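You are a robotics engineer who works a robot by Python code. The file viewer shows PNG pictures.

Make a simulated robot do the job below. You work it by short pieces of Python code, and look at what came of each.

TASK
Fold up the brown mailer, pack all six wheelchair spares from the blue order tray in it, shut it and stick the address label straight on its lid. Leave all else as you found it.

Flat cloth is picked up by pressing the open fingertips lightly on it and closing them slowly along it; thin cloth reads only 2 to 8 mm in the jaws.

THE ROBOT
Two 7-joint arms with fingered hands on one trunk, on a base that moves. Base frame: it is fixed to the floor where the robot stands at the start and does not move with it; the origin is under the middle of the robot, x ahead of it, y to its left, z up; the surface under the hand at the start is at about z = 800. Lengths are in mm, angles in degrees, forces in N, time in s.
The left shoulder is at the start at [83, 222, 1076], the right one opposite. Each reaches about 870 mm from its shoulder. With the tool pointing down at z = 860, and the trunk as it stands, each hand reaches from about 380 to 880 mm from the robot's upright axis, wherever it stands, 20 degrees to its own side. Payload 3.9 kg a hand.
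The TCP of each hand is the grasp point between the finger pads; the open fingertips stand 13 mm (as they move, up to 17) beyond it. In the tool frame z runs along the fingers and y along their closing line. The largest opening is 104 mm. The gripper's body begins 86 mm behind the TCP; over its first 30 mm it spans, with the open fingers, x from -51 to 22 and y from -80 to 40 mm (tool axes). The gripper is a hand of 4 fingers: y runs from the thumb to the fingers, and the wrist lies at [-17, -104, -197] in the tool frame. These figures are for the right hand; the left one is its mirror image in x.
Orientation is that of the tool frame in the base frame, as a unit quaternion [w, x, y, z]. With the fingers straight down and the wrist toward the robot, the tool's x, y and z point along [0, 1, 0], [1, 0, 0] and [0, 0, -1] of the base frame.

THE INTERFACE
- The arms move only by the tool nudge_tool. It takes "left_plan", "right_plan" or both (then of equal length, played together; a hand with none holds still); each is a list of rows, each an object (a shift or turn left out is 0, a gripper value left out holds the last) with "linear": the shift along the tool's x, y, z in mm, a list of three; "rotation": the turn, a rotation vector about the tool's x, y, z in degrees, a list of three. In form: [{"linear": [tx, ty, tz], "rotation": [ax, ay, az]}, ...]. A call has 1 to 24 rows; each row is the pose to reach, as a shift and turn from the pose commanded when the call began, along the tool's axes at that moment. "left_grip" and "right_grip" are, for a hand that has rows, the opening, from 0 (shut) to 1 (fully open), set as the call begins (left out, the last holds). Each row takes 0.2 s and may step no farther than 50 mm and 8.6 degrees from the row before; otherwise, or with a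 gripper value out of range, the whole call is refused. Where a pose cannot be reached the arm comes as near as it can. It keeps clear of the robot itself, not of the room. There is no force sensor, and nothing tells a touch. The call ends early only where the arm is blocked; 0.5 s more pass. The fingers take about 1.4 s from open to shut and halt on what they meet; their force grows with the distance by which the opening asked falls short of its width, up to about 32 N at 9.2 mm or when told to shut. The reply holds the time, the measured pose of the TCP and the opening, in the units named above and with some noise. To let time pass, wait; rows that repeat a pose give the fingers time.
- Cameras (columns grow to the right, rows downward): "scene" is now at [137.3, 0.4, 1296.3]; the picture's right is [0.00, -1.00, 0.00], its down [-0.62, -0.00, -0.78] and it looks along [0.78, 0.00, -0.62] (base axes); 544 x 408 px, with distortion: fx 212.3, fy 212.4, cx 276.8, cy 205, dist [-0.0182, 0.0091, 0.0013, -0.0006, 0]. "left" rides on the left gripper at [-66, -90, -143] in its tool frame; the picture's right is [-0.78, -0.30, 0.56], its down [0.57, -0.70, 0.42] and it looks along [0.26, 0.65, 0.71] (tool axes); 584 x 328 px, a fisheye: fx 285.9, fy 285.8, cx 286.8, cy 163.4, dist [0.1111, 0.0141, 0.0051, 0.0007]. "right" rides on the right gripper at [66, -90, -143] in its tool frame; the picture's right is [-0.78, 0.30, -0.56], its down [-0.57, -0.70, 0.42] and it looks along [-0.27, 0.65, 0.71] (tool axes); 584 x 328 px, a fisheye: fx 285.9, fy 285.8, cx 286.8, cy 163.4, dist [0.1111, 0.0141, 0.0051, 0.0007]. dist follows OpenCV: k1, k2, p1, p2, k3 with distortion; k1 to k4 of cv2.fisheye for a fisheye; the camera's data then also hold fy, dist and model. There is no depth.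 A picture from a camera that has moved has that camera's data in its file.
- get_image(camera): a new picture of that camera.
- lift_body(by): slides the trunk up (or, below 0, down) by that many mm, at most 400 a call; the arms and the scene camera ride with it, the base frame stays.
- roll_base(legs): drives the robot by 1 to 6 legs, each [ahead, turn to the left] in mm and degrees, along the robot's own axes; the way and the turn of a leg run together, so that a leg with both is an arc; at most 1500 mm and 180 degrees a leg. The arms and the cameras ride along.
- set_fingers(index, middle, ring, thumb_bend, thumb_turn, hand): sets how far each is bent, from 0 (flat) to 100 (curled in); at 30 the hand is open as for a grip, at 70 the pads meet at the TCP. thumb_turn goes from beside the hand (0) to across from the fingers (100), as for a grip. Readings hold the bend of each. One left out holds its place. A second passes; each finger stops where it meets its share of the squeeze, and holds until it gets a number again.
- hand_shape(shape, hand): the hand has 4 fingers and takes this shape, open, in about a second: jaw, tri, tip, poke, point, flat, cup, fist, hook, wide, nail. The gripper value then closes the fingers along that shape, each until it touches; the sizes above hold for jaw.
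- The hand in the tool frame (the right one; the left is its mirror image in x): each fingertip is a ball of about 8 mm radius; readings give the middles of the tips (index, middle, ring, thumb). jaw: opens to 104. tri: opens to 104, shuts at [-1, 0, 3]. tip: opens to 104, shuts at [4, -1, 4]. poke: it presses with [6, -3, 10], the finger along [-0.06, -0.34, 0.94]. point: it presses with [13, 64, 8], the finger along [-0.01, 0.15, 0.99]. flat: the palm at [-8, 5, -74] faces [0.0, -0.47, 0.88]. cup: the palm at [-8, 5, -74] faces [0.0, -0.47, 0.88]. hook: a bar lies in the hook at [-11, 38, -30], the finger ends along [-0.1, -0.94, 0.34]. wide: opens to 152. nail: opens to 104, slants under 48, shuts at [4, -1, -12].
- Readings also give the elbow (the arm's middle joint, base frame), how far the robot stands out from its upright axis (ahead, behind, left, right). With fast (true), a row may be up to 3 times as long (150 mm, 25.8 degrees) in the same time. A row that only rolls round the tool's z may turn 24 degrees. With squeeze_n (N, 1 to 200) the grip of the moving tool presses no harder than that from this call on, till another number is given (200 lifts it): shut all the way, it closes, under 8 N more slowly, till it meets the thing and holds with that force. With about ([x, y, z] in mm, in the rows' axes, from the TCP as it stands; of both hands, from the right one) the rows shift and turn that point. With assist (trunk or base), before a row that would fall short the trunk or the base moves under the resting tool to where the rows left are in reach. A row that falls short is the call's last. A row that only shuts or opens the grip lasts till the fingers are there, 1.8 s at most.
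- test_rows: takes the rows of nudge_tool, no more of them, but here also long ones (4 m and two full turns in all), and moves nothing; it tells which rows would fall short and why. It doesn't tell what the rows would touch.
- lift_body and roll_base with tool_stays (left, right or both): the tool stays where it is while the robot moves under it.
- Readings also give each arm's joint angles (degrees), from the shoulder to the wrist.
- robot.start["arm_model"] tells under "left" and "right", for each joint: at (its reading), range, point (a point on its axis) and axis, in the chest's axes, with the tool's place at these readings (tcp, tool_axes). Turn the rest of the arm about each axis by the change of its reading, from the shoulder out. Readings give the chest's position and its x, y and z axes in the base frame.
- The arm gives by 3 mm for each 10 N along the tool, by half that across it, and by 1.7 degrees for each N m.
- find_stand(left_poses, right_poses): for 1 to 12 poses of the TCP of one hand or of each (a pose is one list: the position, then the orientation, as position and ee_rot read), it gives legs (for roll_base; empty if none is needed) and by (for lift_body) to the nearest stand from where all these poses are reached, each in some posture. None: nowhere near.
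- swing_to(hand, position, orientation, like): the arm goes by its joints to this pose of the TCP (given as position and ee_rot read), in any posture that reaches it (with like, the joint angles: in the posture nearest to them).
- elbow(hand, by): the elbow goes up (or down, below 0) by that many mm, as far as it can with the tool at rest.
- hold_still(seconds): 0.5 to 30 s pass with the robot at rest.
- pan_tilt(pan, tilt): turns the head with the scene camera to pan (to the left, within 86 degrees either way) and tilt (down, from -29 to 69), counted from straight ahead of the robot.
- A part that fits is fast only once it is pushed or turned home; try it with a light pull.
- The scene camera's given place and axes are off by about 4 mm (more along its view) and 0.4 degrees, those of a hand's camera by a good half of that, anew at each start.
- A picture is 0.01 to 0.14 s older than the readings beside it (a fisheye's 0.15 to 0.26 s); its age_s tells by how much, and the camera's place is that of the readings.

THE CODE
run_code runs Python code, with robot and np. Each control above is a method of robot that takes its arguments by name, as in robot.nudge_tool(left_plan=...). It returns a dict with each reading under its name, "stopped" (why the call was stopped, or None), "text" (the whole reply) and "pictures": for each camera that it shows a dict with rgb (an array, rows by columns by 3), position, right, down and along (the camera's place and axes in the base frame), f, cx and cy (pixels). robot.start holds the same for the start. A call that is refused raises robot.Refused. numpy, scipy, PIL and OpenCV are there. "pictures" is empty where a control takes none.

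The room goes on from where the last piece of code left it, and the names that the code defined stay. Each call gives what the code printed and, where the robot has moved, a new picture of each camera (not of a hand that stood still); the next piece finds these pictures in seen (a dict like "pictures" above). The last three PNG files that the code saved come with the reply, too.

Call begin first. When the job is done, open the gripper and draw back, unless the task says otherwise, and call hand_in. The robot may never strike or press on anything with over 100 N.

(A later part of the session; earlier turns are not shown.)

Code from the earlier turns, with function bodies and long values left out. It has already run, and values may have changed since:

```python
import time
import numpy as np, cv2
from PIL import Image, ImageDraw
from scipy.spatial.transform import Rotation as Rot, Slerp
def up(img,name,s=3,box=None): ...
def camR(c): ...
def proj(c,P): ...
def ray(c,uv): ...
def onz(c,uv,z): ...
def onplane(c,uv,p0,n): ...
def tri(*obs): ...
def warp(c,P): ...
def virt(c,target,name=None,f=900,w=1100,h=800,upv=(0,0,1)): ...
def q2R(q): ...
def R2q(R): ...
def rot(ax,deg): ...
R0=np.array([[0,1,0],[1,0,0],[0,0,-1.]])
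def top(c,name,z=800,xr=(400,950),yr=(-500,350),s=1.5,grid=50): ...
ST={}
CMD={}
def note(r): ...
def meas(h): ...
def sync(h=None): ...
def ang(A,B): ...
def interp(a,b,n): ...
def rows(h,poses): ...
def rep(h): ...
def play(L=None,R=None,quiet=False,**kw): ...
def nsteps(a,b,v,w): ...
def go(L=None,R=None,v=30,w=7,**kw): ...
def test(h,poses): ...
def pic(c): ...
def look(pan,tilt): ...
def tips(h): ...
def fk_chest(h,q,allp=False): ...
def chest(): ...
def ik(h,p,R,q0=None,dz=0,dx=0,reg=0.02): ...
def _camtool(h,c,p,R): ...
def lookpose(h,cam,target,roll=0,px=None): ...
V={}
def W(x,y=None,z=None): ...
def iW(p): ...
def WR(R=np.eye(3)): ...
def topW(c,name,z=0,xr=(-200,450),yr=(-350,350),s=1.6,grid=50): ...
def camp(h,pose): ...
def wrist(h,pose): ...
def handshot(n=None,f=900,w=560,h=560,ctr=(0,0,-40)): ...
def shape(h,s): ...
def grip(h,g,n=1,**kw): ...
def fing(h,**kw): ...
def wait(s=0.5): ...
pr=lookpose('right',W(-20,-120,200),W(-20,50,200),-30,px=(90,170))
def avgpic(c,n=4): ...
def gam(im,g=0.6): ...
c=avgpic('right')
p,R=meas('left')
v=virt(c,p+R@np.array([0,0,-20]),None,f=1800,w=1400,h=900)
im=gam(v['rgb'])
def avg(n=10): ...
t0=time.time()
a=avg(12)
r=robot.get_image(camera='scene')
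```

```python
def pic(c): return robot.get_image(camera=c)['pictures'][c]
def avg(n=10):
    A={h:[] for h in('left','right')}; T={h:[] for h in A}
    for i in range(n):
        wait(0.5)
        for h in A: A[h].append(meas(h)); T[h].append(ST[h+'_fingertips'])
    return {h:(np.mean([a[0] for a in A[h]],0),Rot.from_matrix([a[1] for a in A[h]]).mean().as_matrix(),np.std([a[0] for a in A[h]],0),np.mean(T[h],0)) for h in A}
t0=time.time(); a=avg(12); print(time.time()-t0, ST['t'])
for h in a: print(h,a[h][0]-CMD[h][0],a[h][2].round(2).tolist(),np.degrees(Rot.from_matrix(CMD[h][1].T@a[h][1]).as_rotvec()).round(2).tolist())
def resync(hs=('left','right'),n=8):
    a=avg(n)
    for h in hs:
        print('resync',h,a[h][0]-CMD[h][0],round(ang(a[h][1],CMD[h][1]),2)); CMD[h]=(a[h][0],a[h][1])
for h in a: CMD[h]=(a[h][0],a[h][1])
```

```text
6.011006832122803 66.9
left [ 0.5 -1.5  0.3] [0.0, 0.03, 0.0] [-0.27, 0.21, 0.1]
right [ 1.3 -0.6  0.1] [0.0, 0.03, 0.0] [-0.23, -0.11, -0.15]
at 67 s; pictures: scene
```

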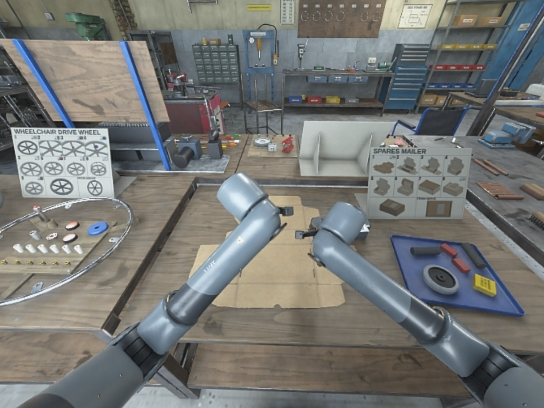

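```python
go(L=(W(-100,180,150),None))
shape('right','poke'); wait(1.0); print(ST['right_bend'],ST['right_fingertips'])
tp=np.array(ST['right_fingertips'][0])
Rr=WR(rot('z',20)@R0)
def at(pt,R,off): return (np.array(pt,float)-R@np.array(off,float),R)
go(R=at(W(-30,-70,30),Rr,tp))
for z in [20,16,14,12,10,9,8,7,6]:
    go(R=at(W(-30,-70,z),Rr,tp),quiet=True); 
    e=meas('right')[0]-CMD['right'][0]
    print(z,e,ST['right_fingertips'][0],iW(tips('right')[0]),ST['right_bend'][0])
    if iW(tips('right')[0])[2]-z>3: break
```

```text
L p=[575.8 171.3 951. ] err=[-2.3  2.4  1. ] aerr=0.1 w=41.1 j=[7, 26, -21, 137, 9, -99, 34]
[74.0, 93.0, 95.0, 100.0, 84.0] [[6.7, -12.6, -1.7], [-11.0, -2.9, -45.8], [-30.2, -6.3, -52.9], [18.1, 1.2, -34.6]]
R p=[715.  -58.6 829.2] err=[-0.2  0.1  0.9] aerr=0.3 w=0.0 j=[25, 34, -45, 108, 20, -69, 38]
20 [0.1 1.2 1.1] [6.7, -12.6, -1.7] [-29.6 -68.8  21.1] 74.0
16 [-1.7  1.3  1.7] [6.7, -12.6, -1.7] [-31.4 -68.3  17.7] 74.0
14 [-1.   0.6 -0.4] [6.7, -12.6, -1.7] [-30.8 -69.1  13.6] 74.0
12 [-0.2  0.7  0.7] [6.7, -12.6, -1.7] [-30.  -69.2  12.7] 75.0
10 [-0.4  1.1  1.2] [6.7, -12.6, -1.7] [-30.2 -68.8  11.2] 75.0
9 [-0.4 -0.1  2.2] [6.7, -12.6, -1.7] [-30.4 -69.9  11.2] 75.0
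8 [-0.2  0.2  3.5] [6.7, -12.6, -1.7] [-30.2 -69.7  11.5] 75.0
at 77 s; pictures: scene, right, left
```

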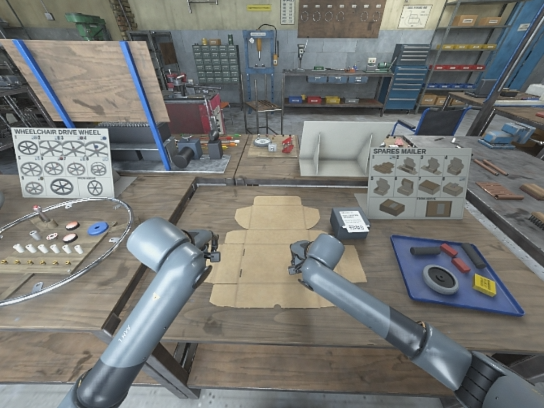

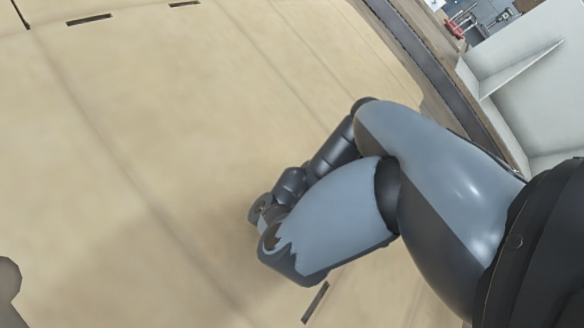

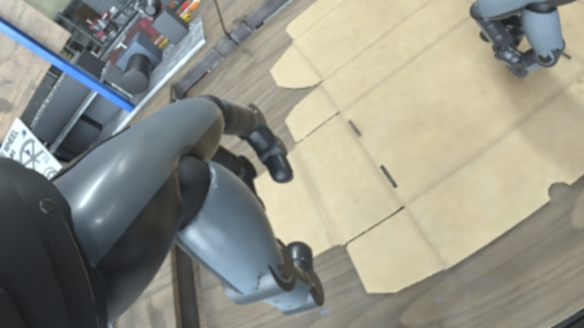

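```python
fing('left',index=95); wait(0.8); print(ST['left_bend'],ST['left_fingertips'])
th=np.array(ST['left_fingertips'][3])
Rl=WR(R0)
print(ik('left',*at(W(-170,60,10),Rl,th)))
go(L=at(W(-168,60,30),Rl,th))
def probe(h,xy,R,off,zs,idx,lim=1.8):
    for z in zs:
        go(**{h[0].upper():at(W(xy[0],xy[1],z),R,off)},quiet=True)
        e=meas(h)[0]-CMD[h][0]; t=iW(tips(h)[idx])
        print(z,e,ST[h+'_fingertips'][idx],t,ST[h+'_bend'])
        if t[2]-z>lim: break
probe('left',(-168,60),Rl,th,[18,15,13,12,11,10,9,8],3,lim=2.5)
```

```text
[95.0, 93.0, 95.0, 42.0, 100.0] [[-7.1, -11.5, -48.0], [11.1, -3.5, -46.1], [29.9, -7.5, -54.3], [-1.3, -29.7, -12.9]]
(array([ -1. ,  19.7, -47. , 119.8, -15.6, -80.5,  50.5]), 0.009389731093175846)
L p=[565.8  45.8 816.1] err=[-0.9  1.1 -1. ] aerr=0.3 w=24.4 j=[0, 19, -46, 122, -14, -83, 49]
18 [-0.2  2.1 -0.1] [-1.3, -29.7, -12.9] [-167.7   62.1   18. ] [95.0, 93.0, 95.0, 42.0, 100.0]
15 [ 0.6  0.7 -1. ] [-1.3, -29.7, -12.9] [-167.2   60.7   14. ] [95.0, 93.0, 95.0, 42.0, 100.0]
13 [-0.4  1.3 -0.1] [-1.3, -29.7, -12.9] [-168.    61.5   12.9] [95.0, 93.0, 95.0, 42.0, 100.0]
12 [-0.2  1.4  0. ] [-1.3, -29.7, -12.9] [-167.8   61.5   12. ] [95.0, 93.0, 95.0, 42.0, 100.0]
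11 [-0.7 -0.2  0.8] [-1.3, -29.7, -12.9] [-168.6   60.    11.9] [95.0, 93.0, 95.0, 42.0, 100.0]
10 [-0.9 -0.1  1.6] [-1.3, -29.7, -12.9] [-168.8   60.2   11.6] [95.0, 93.0, 95.0, 42.0, 100.0]
9 [-1.5 -0.5  1.1] [-1.3, -29.7, -12.9] [-169.5   60.    10.1] [95.0, 93.0, 95.0, 42.0, 100.0]
8 [-1.7 -0.8  1.8] [-1.3, -29.7, -12.9] [-169.8   59.7    9.9] [95.0, 93.0, 95.0, 42.0, 100.0]
at 89 s; pictures: scene, right, left
```

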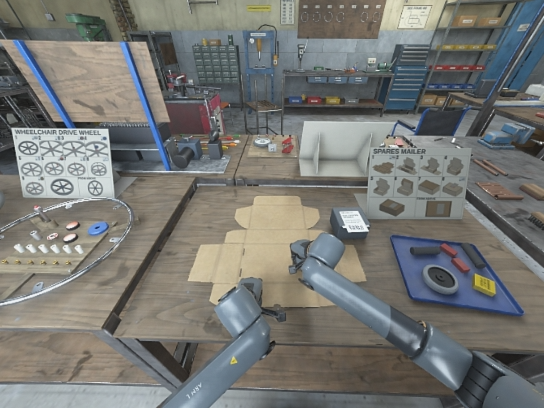

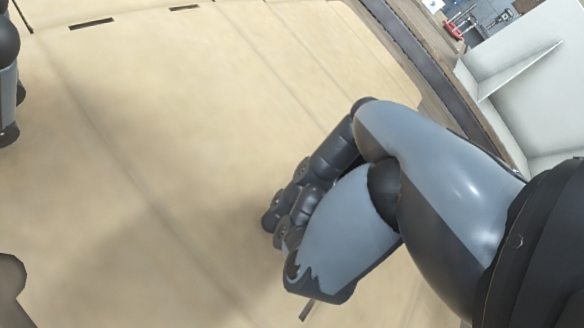

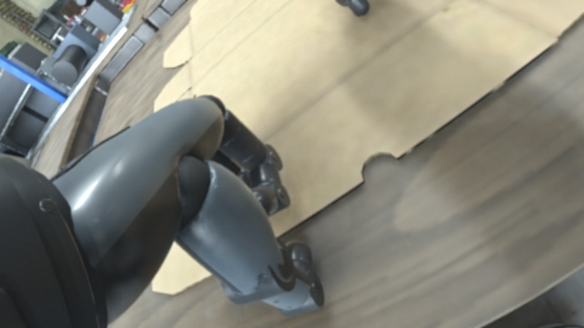

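```python
print(rep('right'),ST['right_bend'],ST['right_fingertips'],ST['right_shape']); print(iW(tips('right')))
c=seen['left']; virt(c,W(-150,55,0),'a.png',f=1500,w=1000,h=800,upv=WR()[:,0])
up(seen['right'],'b.png',5,(200,100,420,328))
```

```text
R p=[714.8 -57.2 813.4] err=[-0.4  1.5  7.1] aerr=0.4 w=0.0 j=[24, 33, -46, 106, 18, -66, 38] [72.0, 93.0, 95.0, 100.0, 100.0] [[5.8, -3.4, 2.4], [-11.0, -2.9, -45.8], [-30.2, -6.3, -52.9], [6.8, -4.4, -39.5]] poke
[[ -21.1  -66.1   11. ]
 [ -15.1  -82.    59.2]
 [ -11.9 -101.2   66.2]
 [ -22.5  -65.7   52.9]]
at 89 s; pictures: a.png, b.png
```

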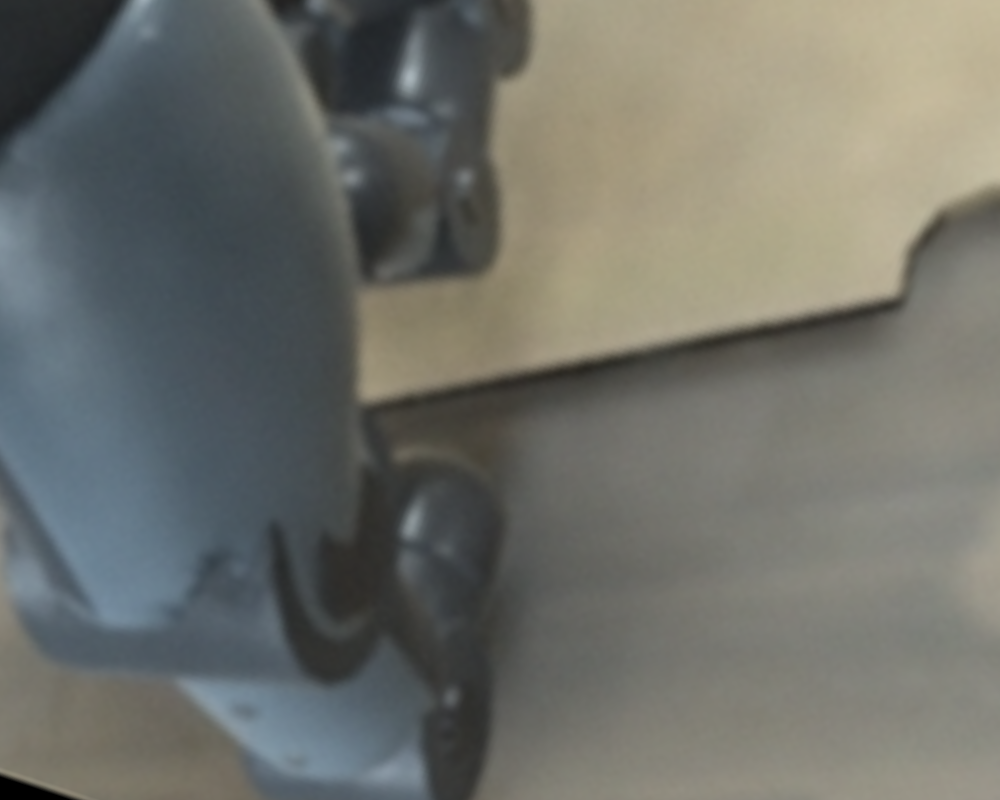

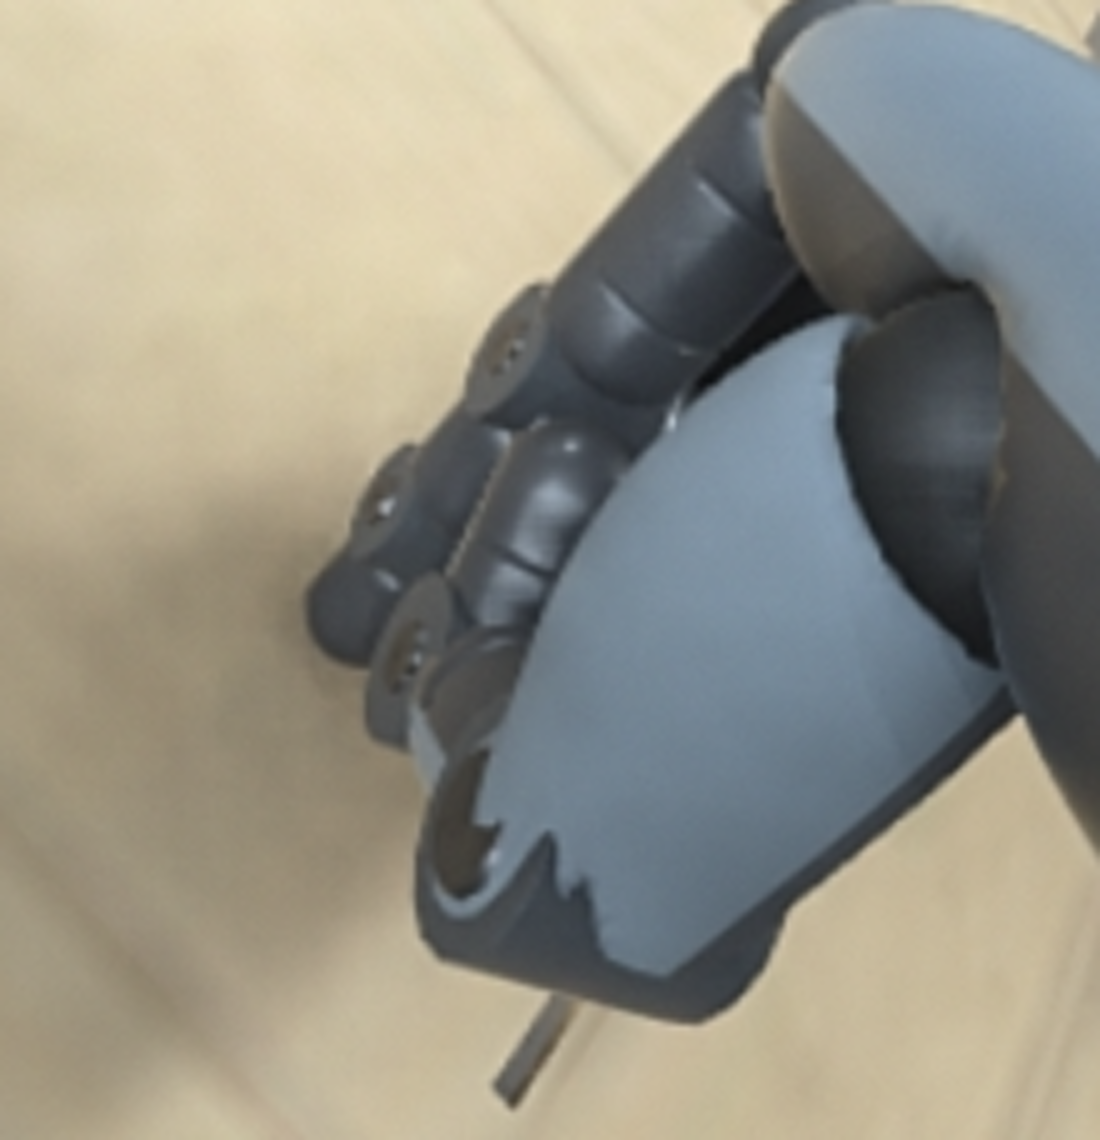

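```python
go(R=(CMD['right'][0]+[0,0,3],None))
c=pic('left'); topW(c,'a.png',z=3,xr=(-220,-60),yr=(-100,140),s=5,grid=10)
```

```text
R p=[714.1 -58.2 814.7] err=[-1.1  0.5  5.4] aerr=0.3 w=0.0 j=[24, 33, -46, 106, 19, -66, 38]
at 90 s; pictures: scene, a.png
```

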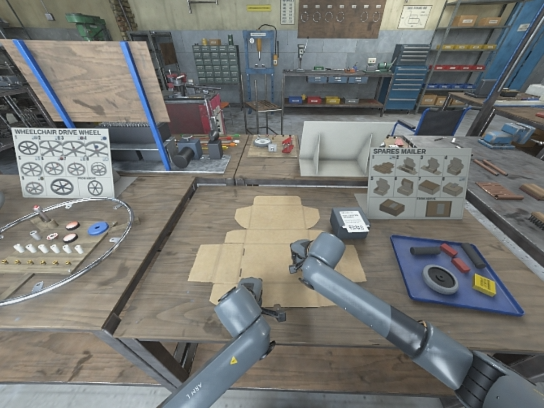

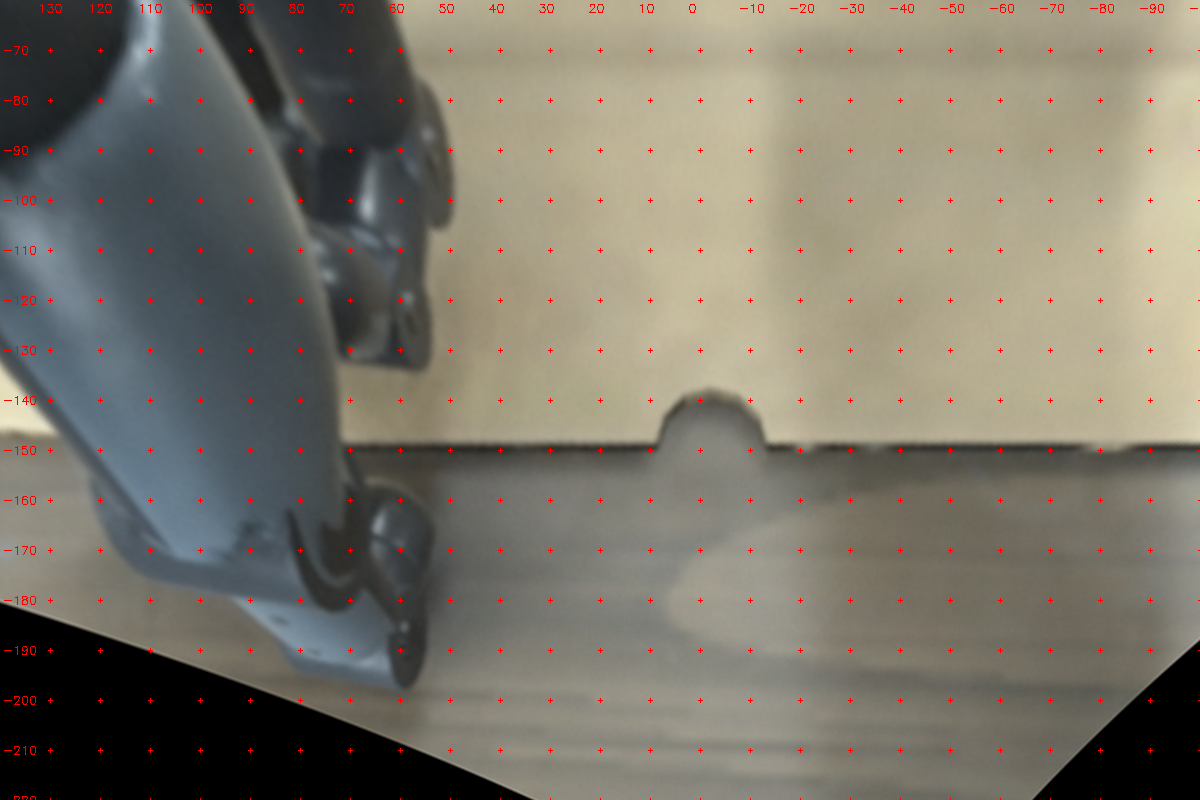

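```python
for x in [-162,-158,-156,-154,-152,-150]:
    go(L=at(W(x,60,9),Rl,th),quiet=True)
    print(x,meas('left')[0]-CMD['left'][0],ST['left_fingertips'][3],iW(tips('left')[3]),iW(tips('right')[0]))
c=pic('left'); topW(c,'a.png',z=3,xr=(-220,-60),yr=(-100,140),s=5,grid=10);
```

```text
-162 [-1.6 -1.2  2.5] [-1.3, -29.7, -12.9] [-163.8   59.2   11.6] [-19.4 -65.   11.5]
-158 [-2.1  1.   1.3] [-1.3, -29.7, -12.9] [-159.8   61.5   10.3] [-19.4 -65.1  11.5]
-156 [-2.7  0.2  2.5] [-1.3, -29.7, -12.9] [-158.5   60.9   11.5] [-19.3 -65.   11.5]
-154 [-2.5  0.7  0.1] [-1.3, -29.7, -12.9] [-156.3   61.3    9.2] [-19.3 -65.   11.5]
-152 [-1.2  0.1  1.3] [-0.9, -30.9, -12.3] [-154.3   60.8    9.7] [-18.5 -63.2  12.3]
-150 [-2.3  0.8  1.9] [-0.9, -30.9, -12.3] [-153.3   61.8   10.3] [-17.3 -62.9  11.1]
at 93 s; pictures: scene, left, a.png
```

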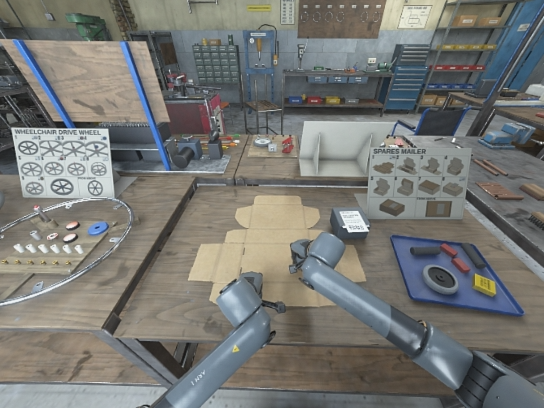

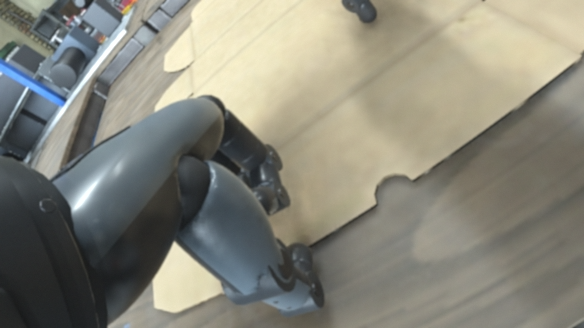

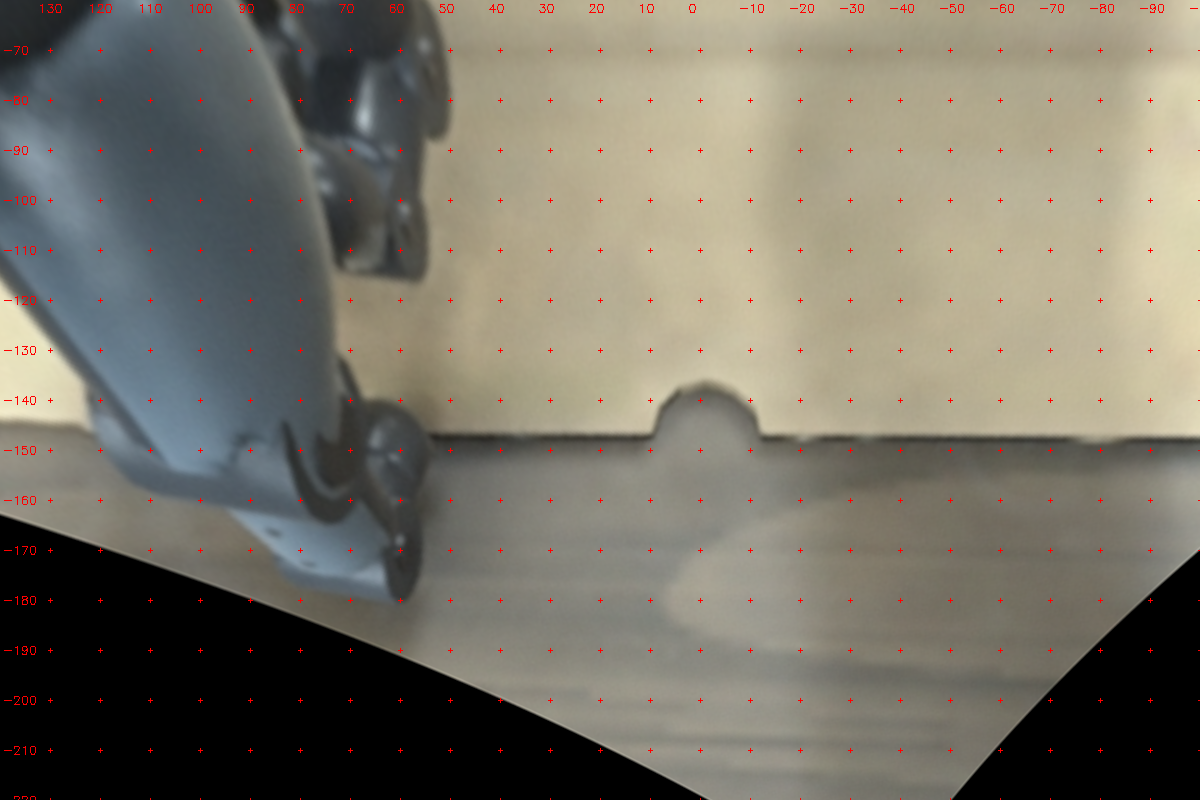

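```python
def arcpt(a,r=79,z0=9,xc=-71): return W(xc-r*np.cos(np.radians(a)),60,z0+r*np.sin(np.radians(a)))
play(L=[at(arcpt(a),Rl,th) for a in np.arange(1,16,1.0)])
c=pic('left'); virt(c,W(-140,30,10),'a.png',f=900,w=1100,h=800,upv=WR()[:,0]);
```

```text
L p=[586.   48.9 817. ] err=[-0.9 -0.3  0.5] aerr=0.3 w=24.7 j=[3, 18, -45, 119, -12, -83, 49]
at 97 s; pictures: scene, left, a.png
```

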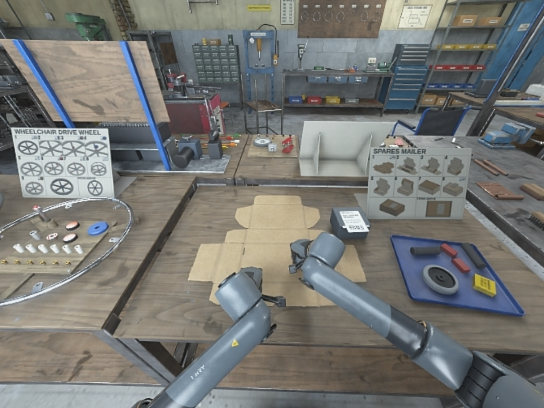

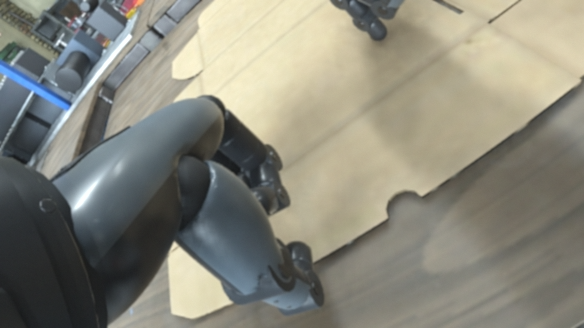

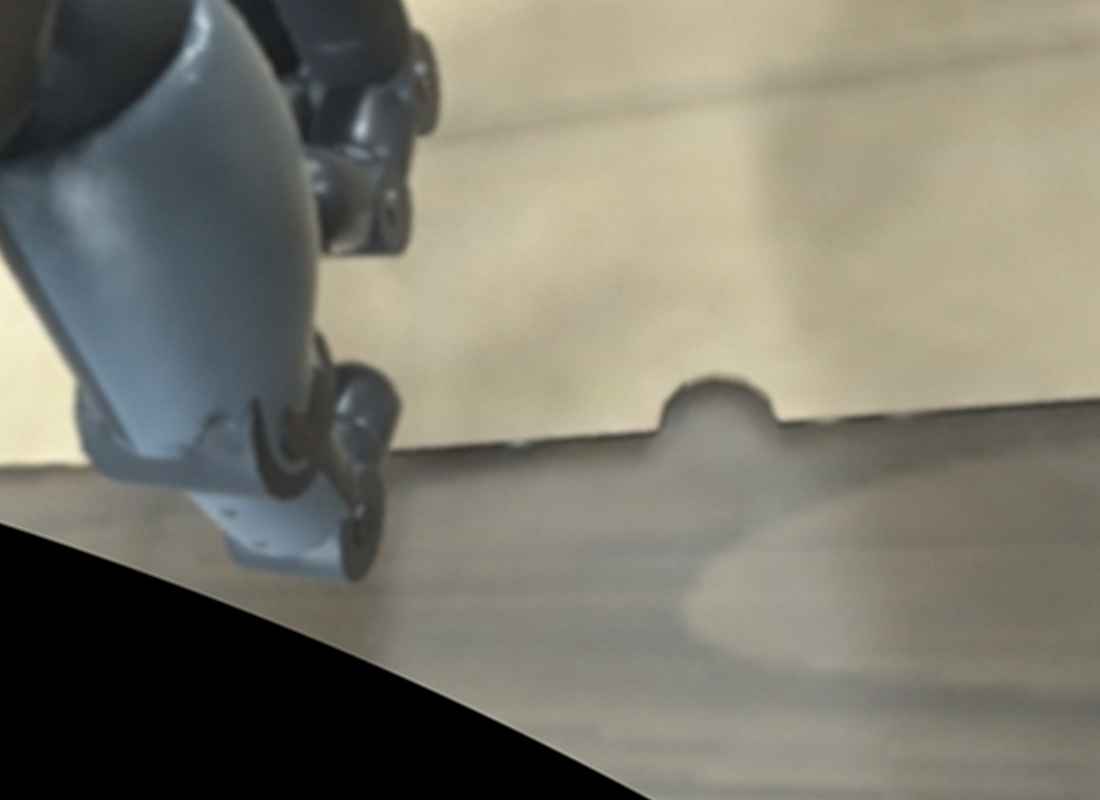

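```python
topW(c,'a.png',z=3,xr=(-220,-60),yr=(-100,140),s=5,grid=10); c2=pic('right'); up(c2,'b.png',2.5); print(ST['left_fingertips'])
```

```text
[[-7.1, -11.5, -48.0], [11.1, -3.5, -46.1], [29.9, -7.5, -54.3], [-1.4, -30.0, -13.6]]
at 97 s; pictures: a.png, b.png
```

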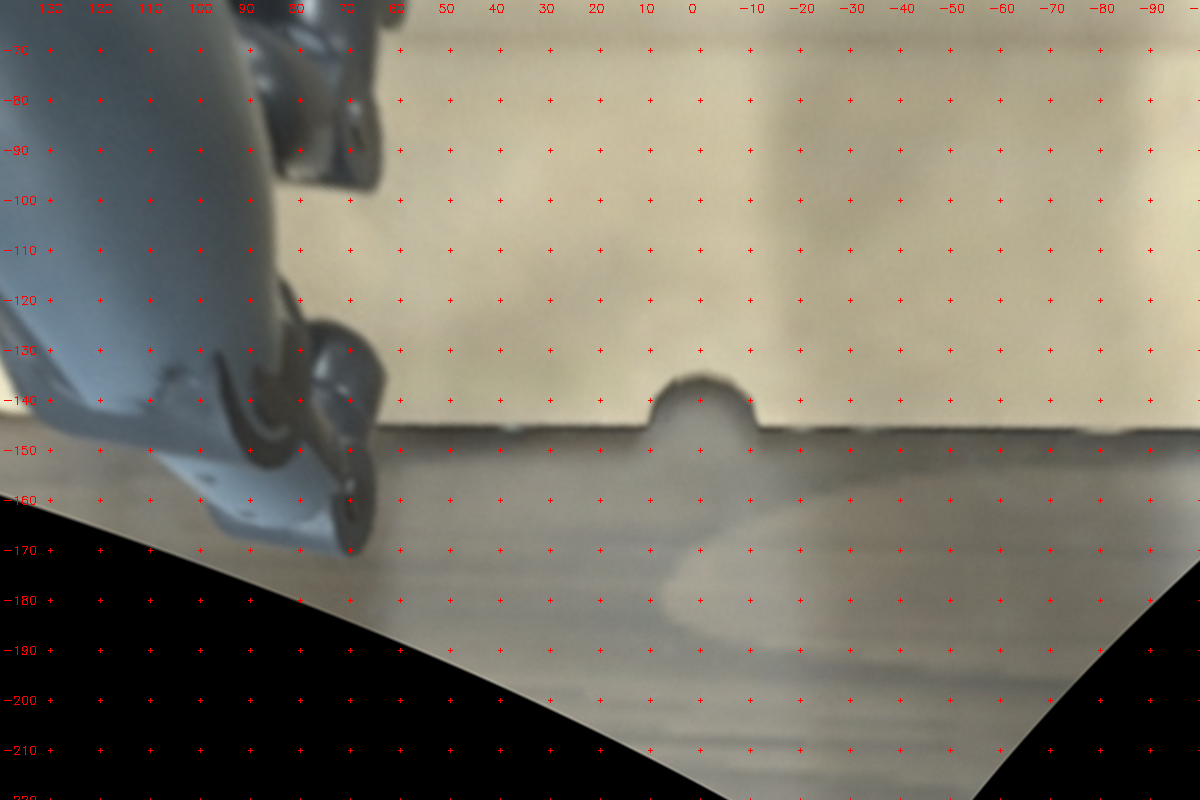

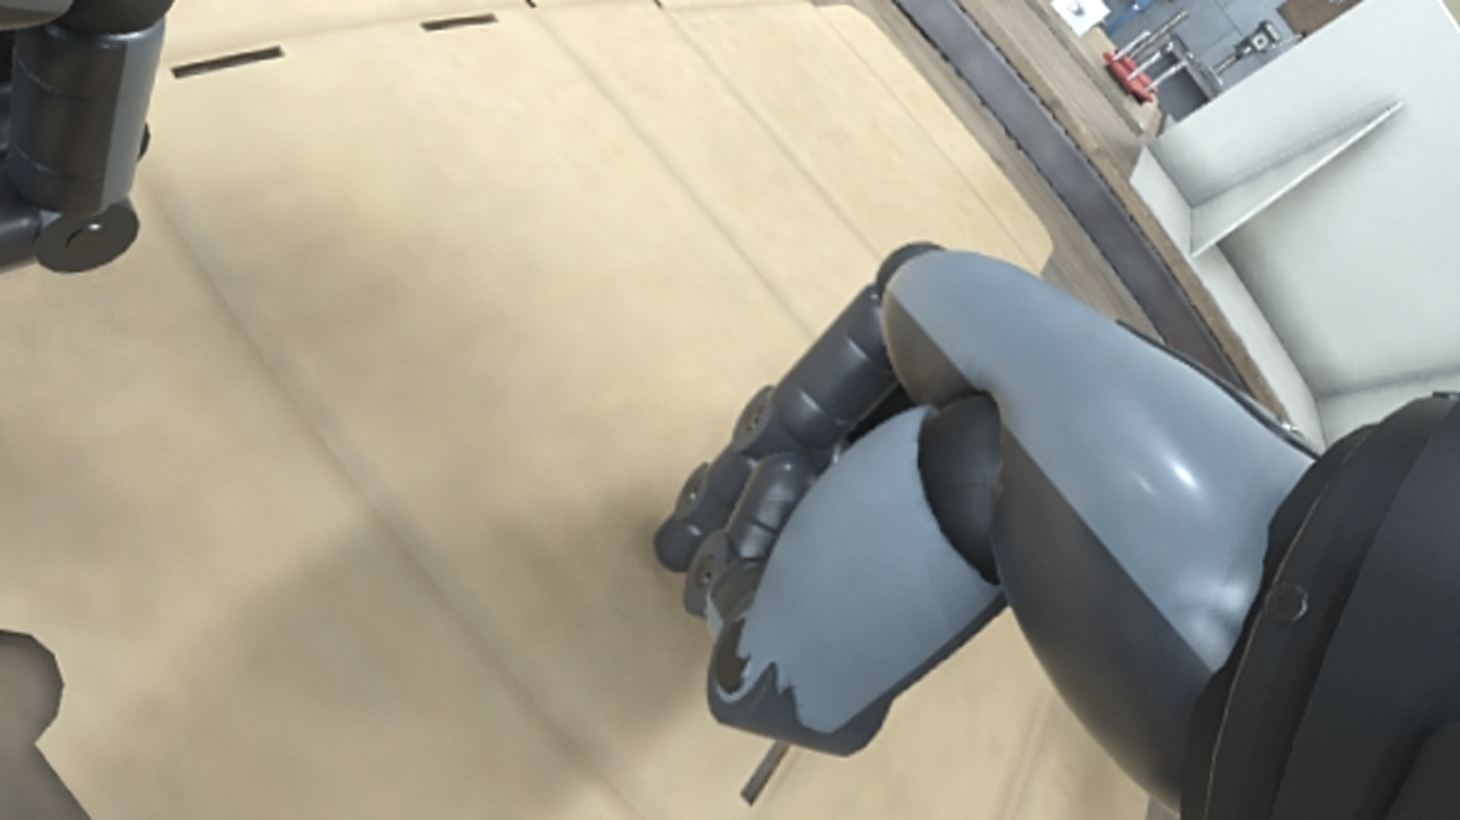

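```python
go(L=(CMD['left'][0]+[0,0,30],None),R=(CMD['right'][0]+[0,0,40],None))
go(L=(W(-120,230,120),WR(R0)),R=(W(-120,-230,120),WR(R0)))
c=look(0,55); topW(c,'a.png',z=1,xr=(-320,450),yr=(-500,500),s=1.2)
topW(pic('left'),'b.png',z=1,xr=(-320,100),yr=(-300,300),s=2);topW(pic('right'),'c.png',z=1,xr=(-320,100),yr=(-300,300),s=2);
```

```text
L p=[585.8  50.  847.6] err=[-1.1  0.8  1.1] aerr=0.5 w=24.5 j=[5, 17, -44, 123, -11, -88, 47]
R p=[715.4 -59.  850.3] err=[ 0.2 -0.3  1. ] aerr=0.4 w=0.0 j=[26, 35, -44, 111, 22, -71, 39]
L p=[545.9 214.2 919.9] err=[-1.8  0.9 -0.1] aerr=0.5 w=24.5 j=[-4, 30, -14, 139, 13, -91, 30]
R p=[ 646.5 -234.4  921.7] err=[-1.6  1.2  1.7] aerr=0.4 w=0.0 j=[-2, 53, -19, 141, 23, -82, 49]
at 101 s; pictures: scene, right, left, a.png, b.png, c.png
```

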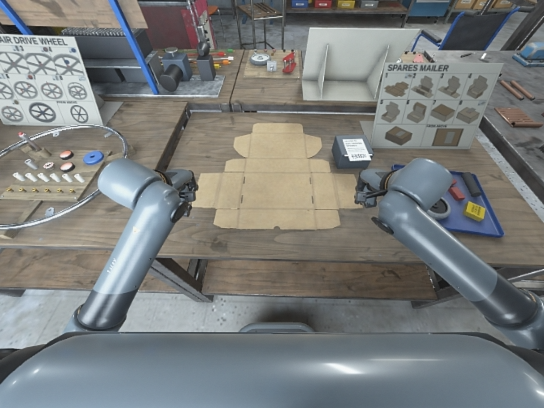

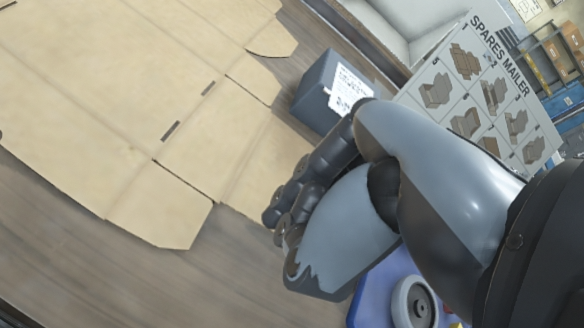

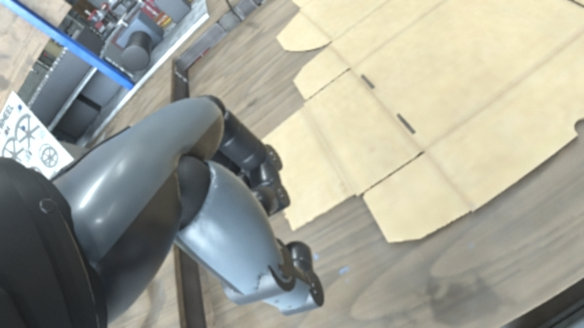

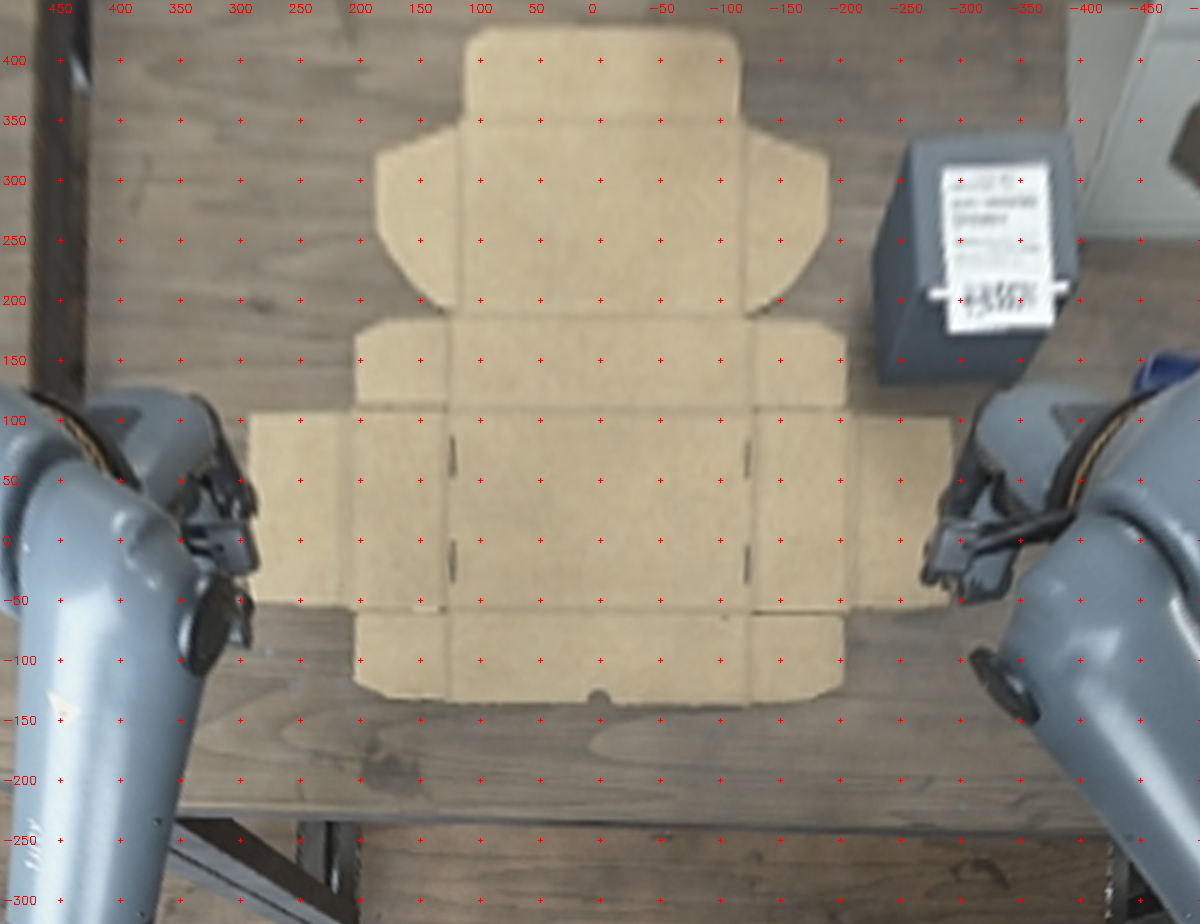

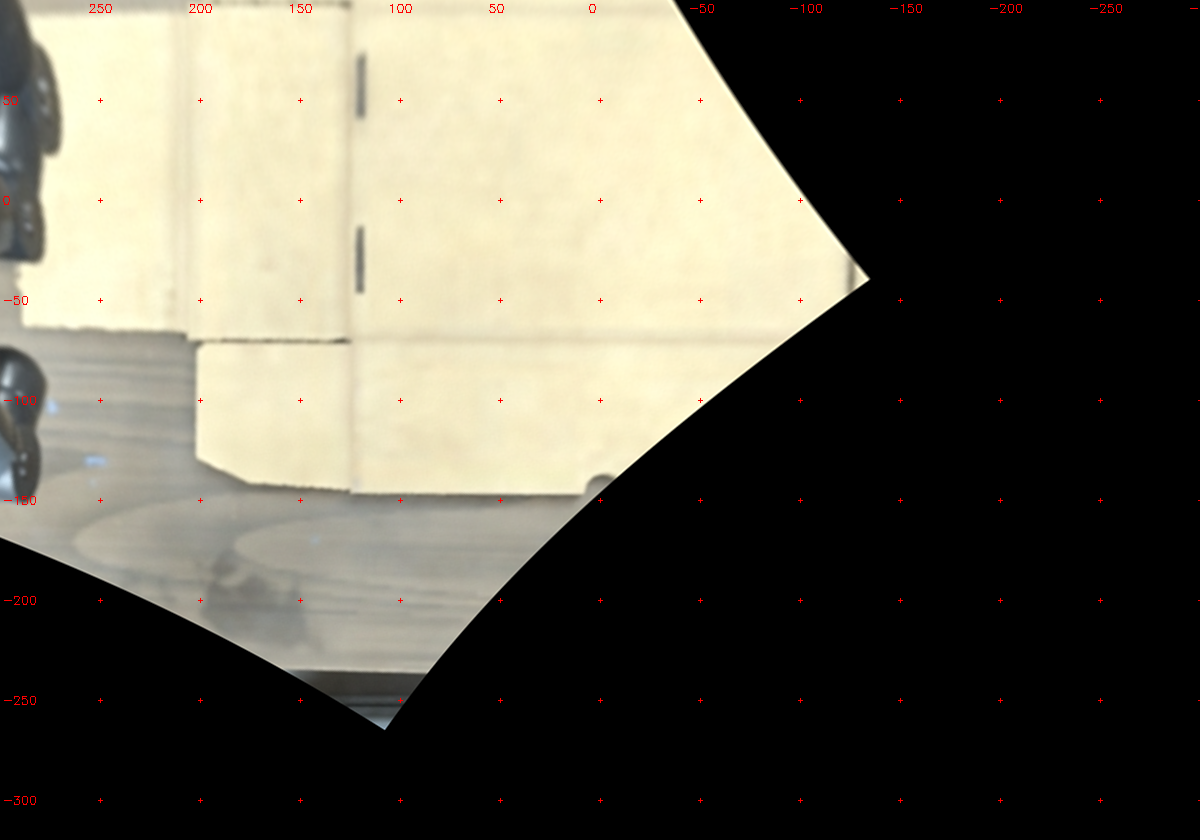

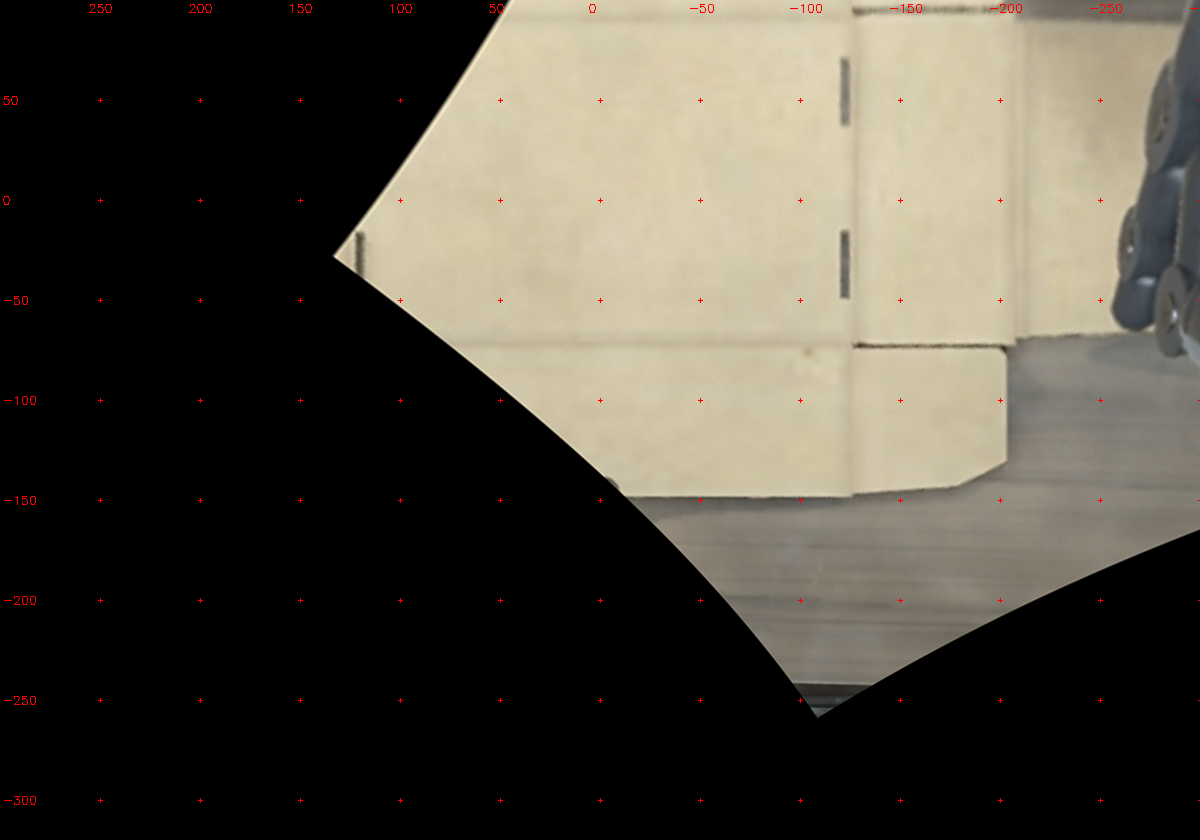

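```python
cs=avgpic('scene',3)
topW(cs,'a.png',z=3,xr=(-170,440),yr=(-320,320),s=2,grid=0)
def gridded(im,xr,yr,s): return im
print(cs['position'],cs['along'].round(4).tolist())
```

```text
[ 268.2  -85.5 1393.1] [0.5585, 0.1259, -0.8199]
at 101 s; pictures: a.png
```

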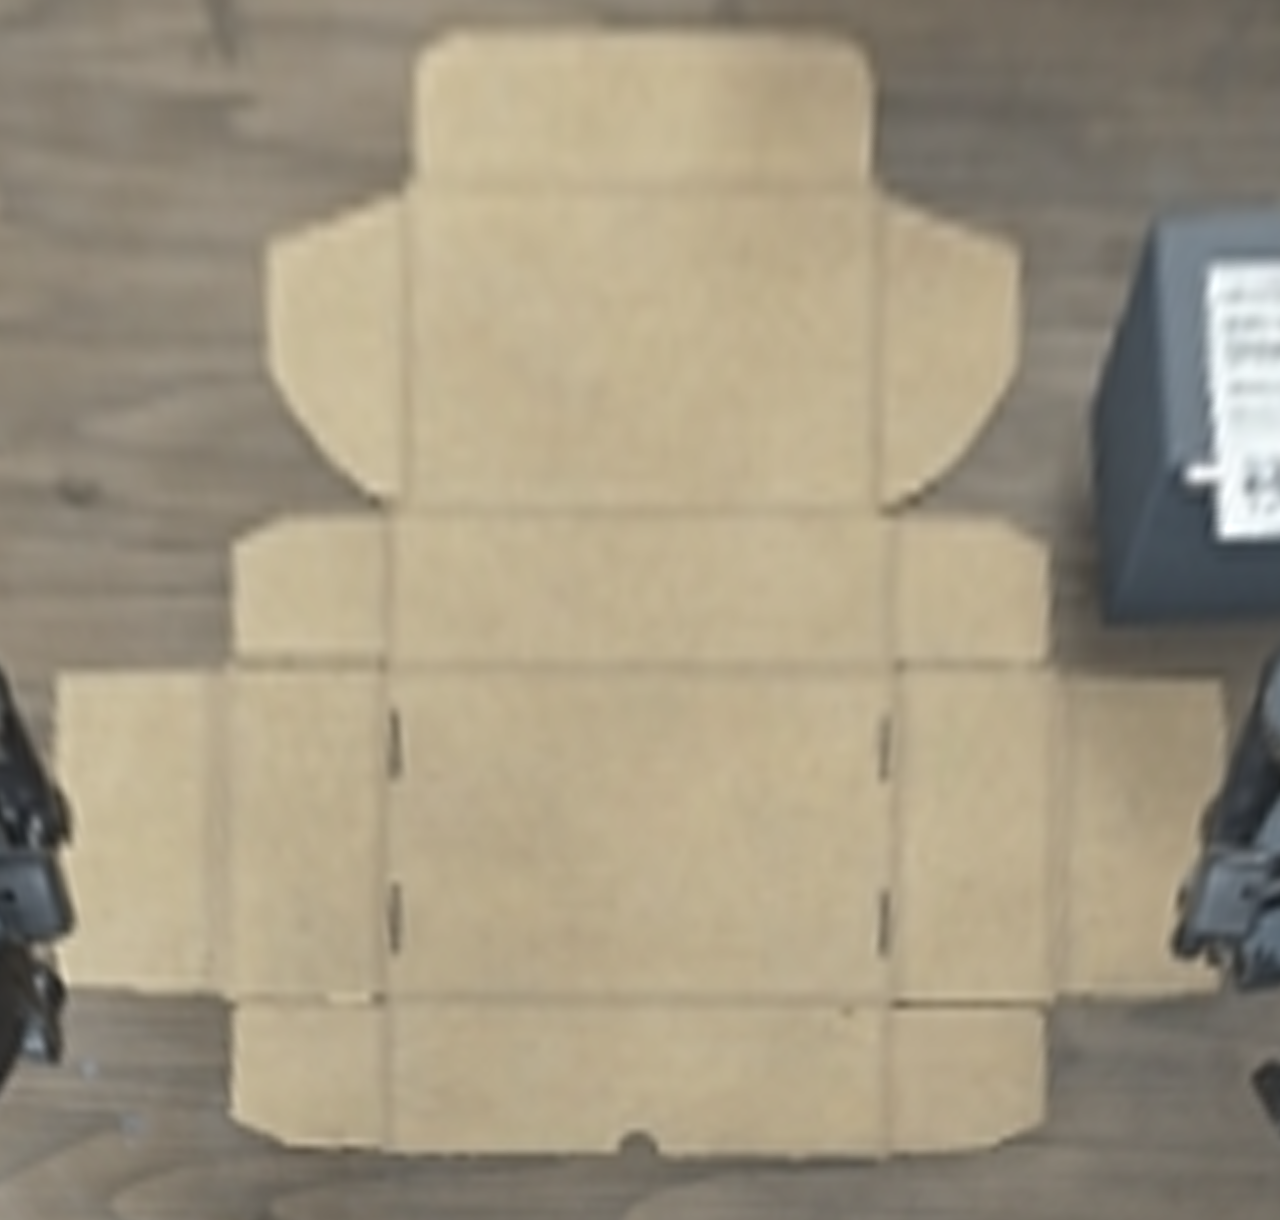

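```python
pr=lookpose('right',W(130,-130,300),W(250,-90,0),-20); pl=lookpose('left',W(130,130,300),W(250,90,0),20)
print(iW(pr[0]),iW(pl[0]),ik('right',*pr),ik('left',*pl))
go(L=pl,R=pr); wait()
V['b2r']=pic('right'); V['b2l']=pic('left')
topW(V['b2r'],'a.png',z=3,xr=(60,440),yr=(-380,100),s=2.5,grid=20); topW(V['b2l'],'b.png',z=3,xr=(60,440),yr=(-100,380),s=2.5,grid=20);
```

```text
[ 225.7 -178.4  152.8] [227.5 179.2 156.6] (array([ 76.5,  19.6, -42.4,  27.3,  55.4, -61. ,  -3.8]), 0.24656502289597274) (array([ 76. ,  17.5, -34.7,  26.4,  47.4, -61.7,  -4.7]), 0.22899121061542432)
L p=[898.1 242.5 957. ] err=[0.1 3.  0.4] aerr=0.4 w=24.5 j=[79, 16, -33, 20, 47, -60, -8]
R p=[ 974.2 -109.7  952.3] err=[ 0.   0.2 -0.5] aerr=0.5 w=0.0 j=[78, 18, -44, 24, 58, -60, -5]
at 104 s; pictures: scene, right, left, a.png, b.png
```

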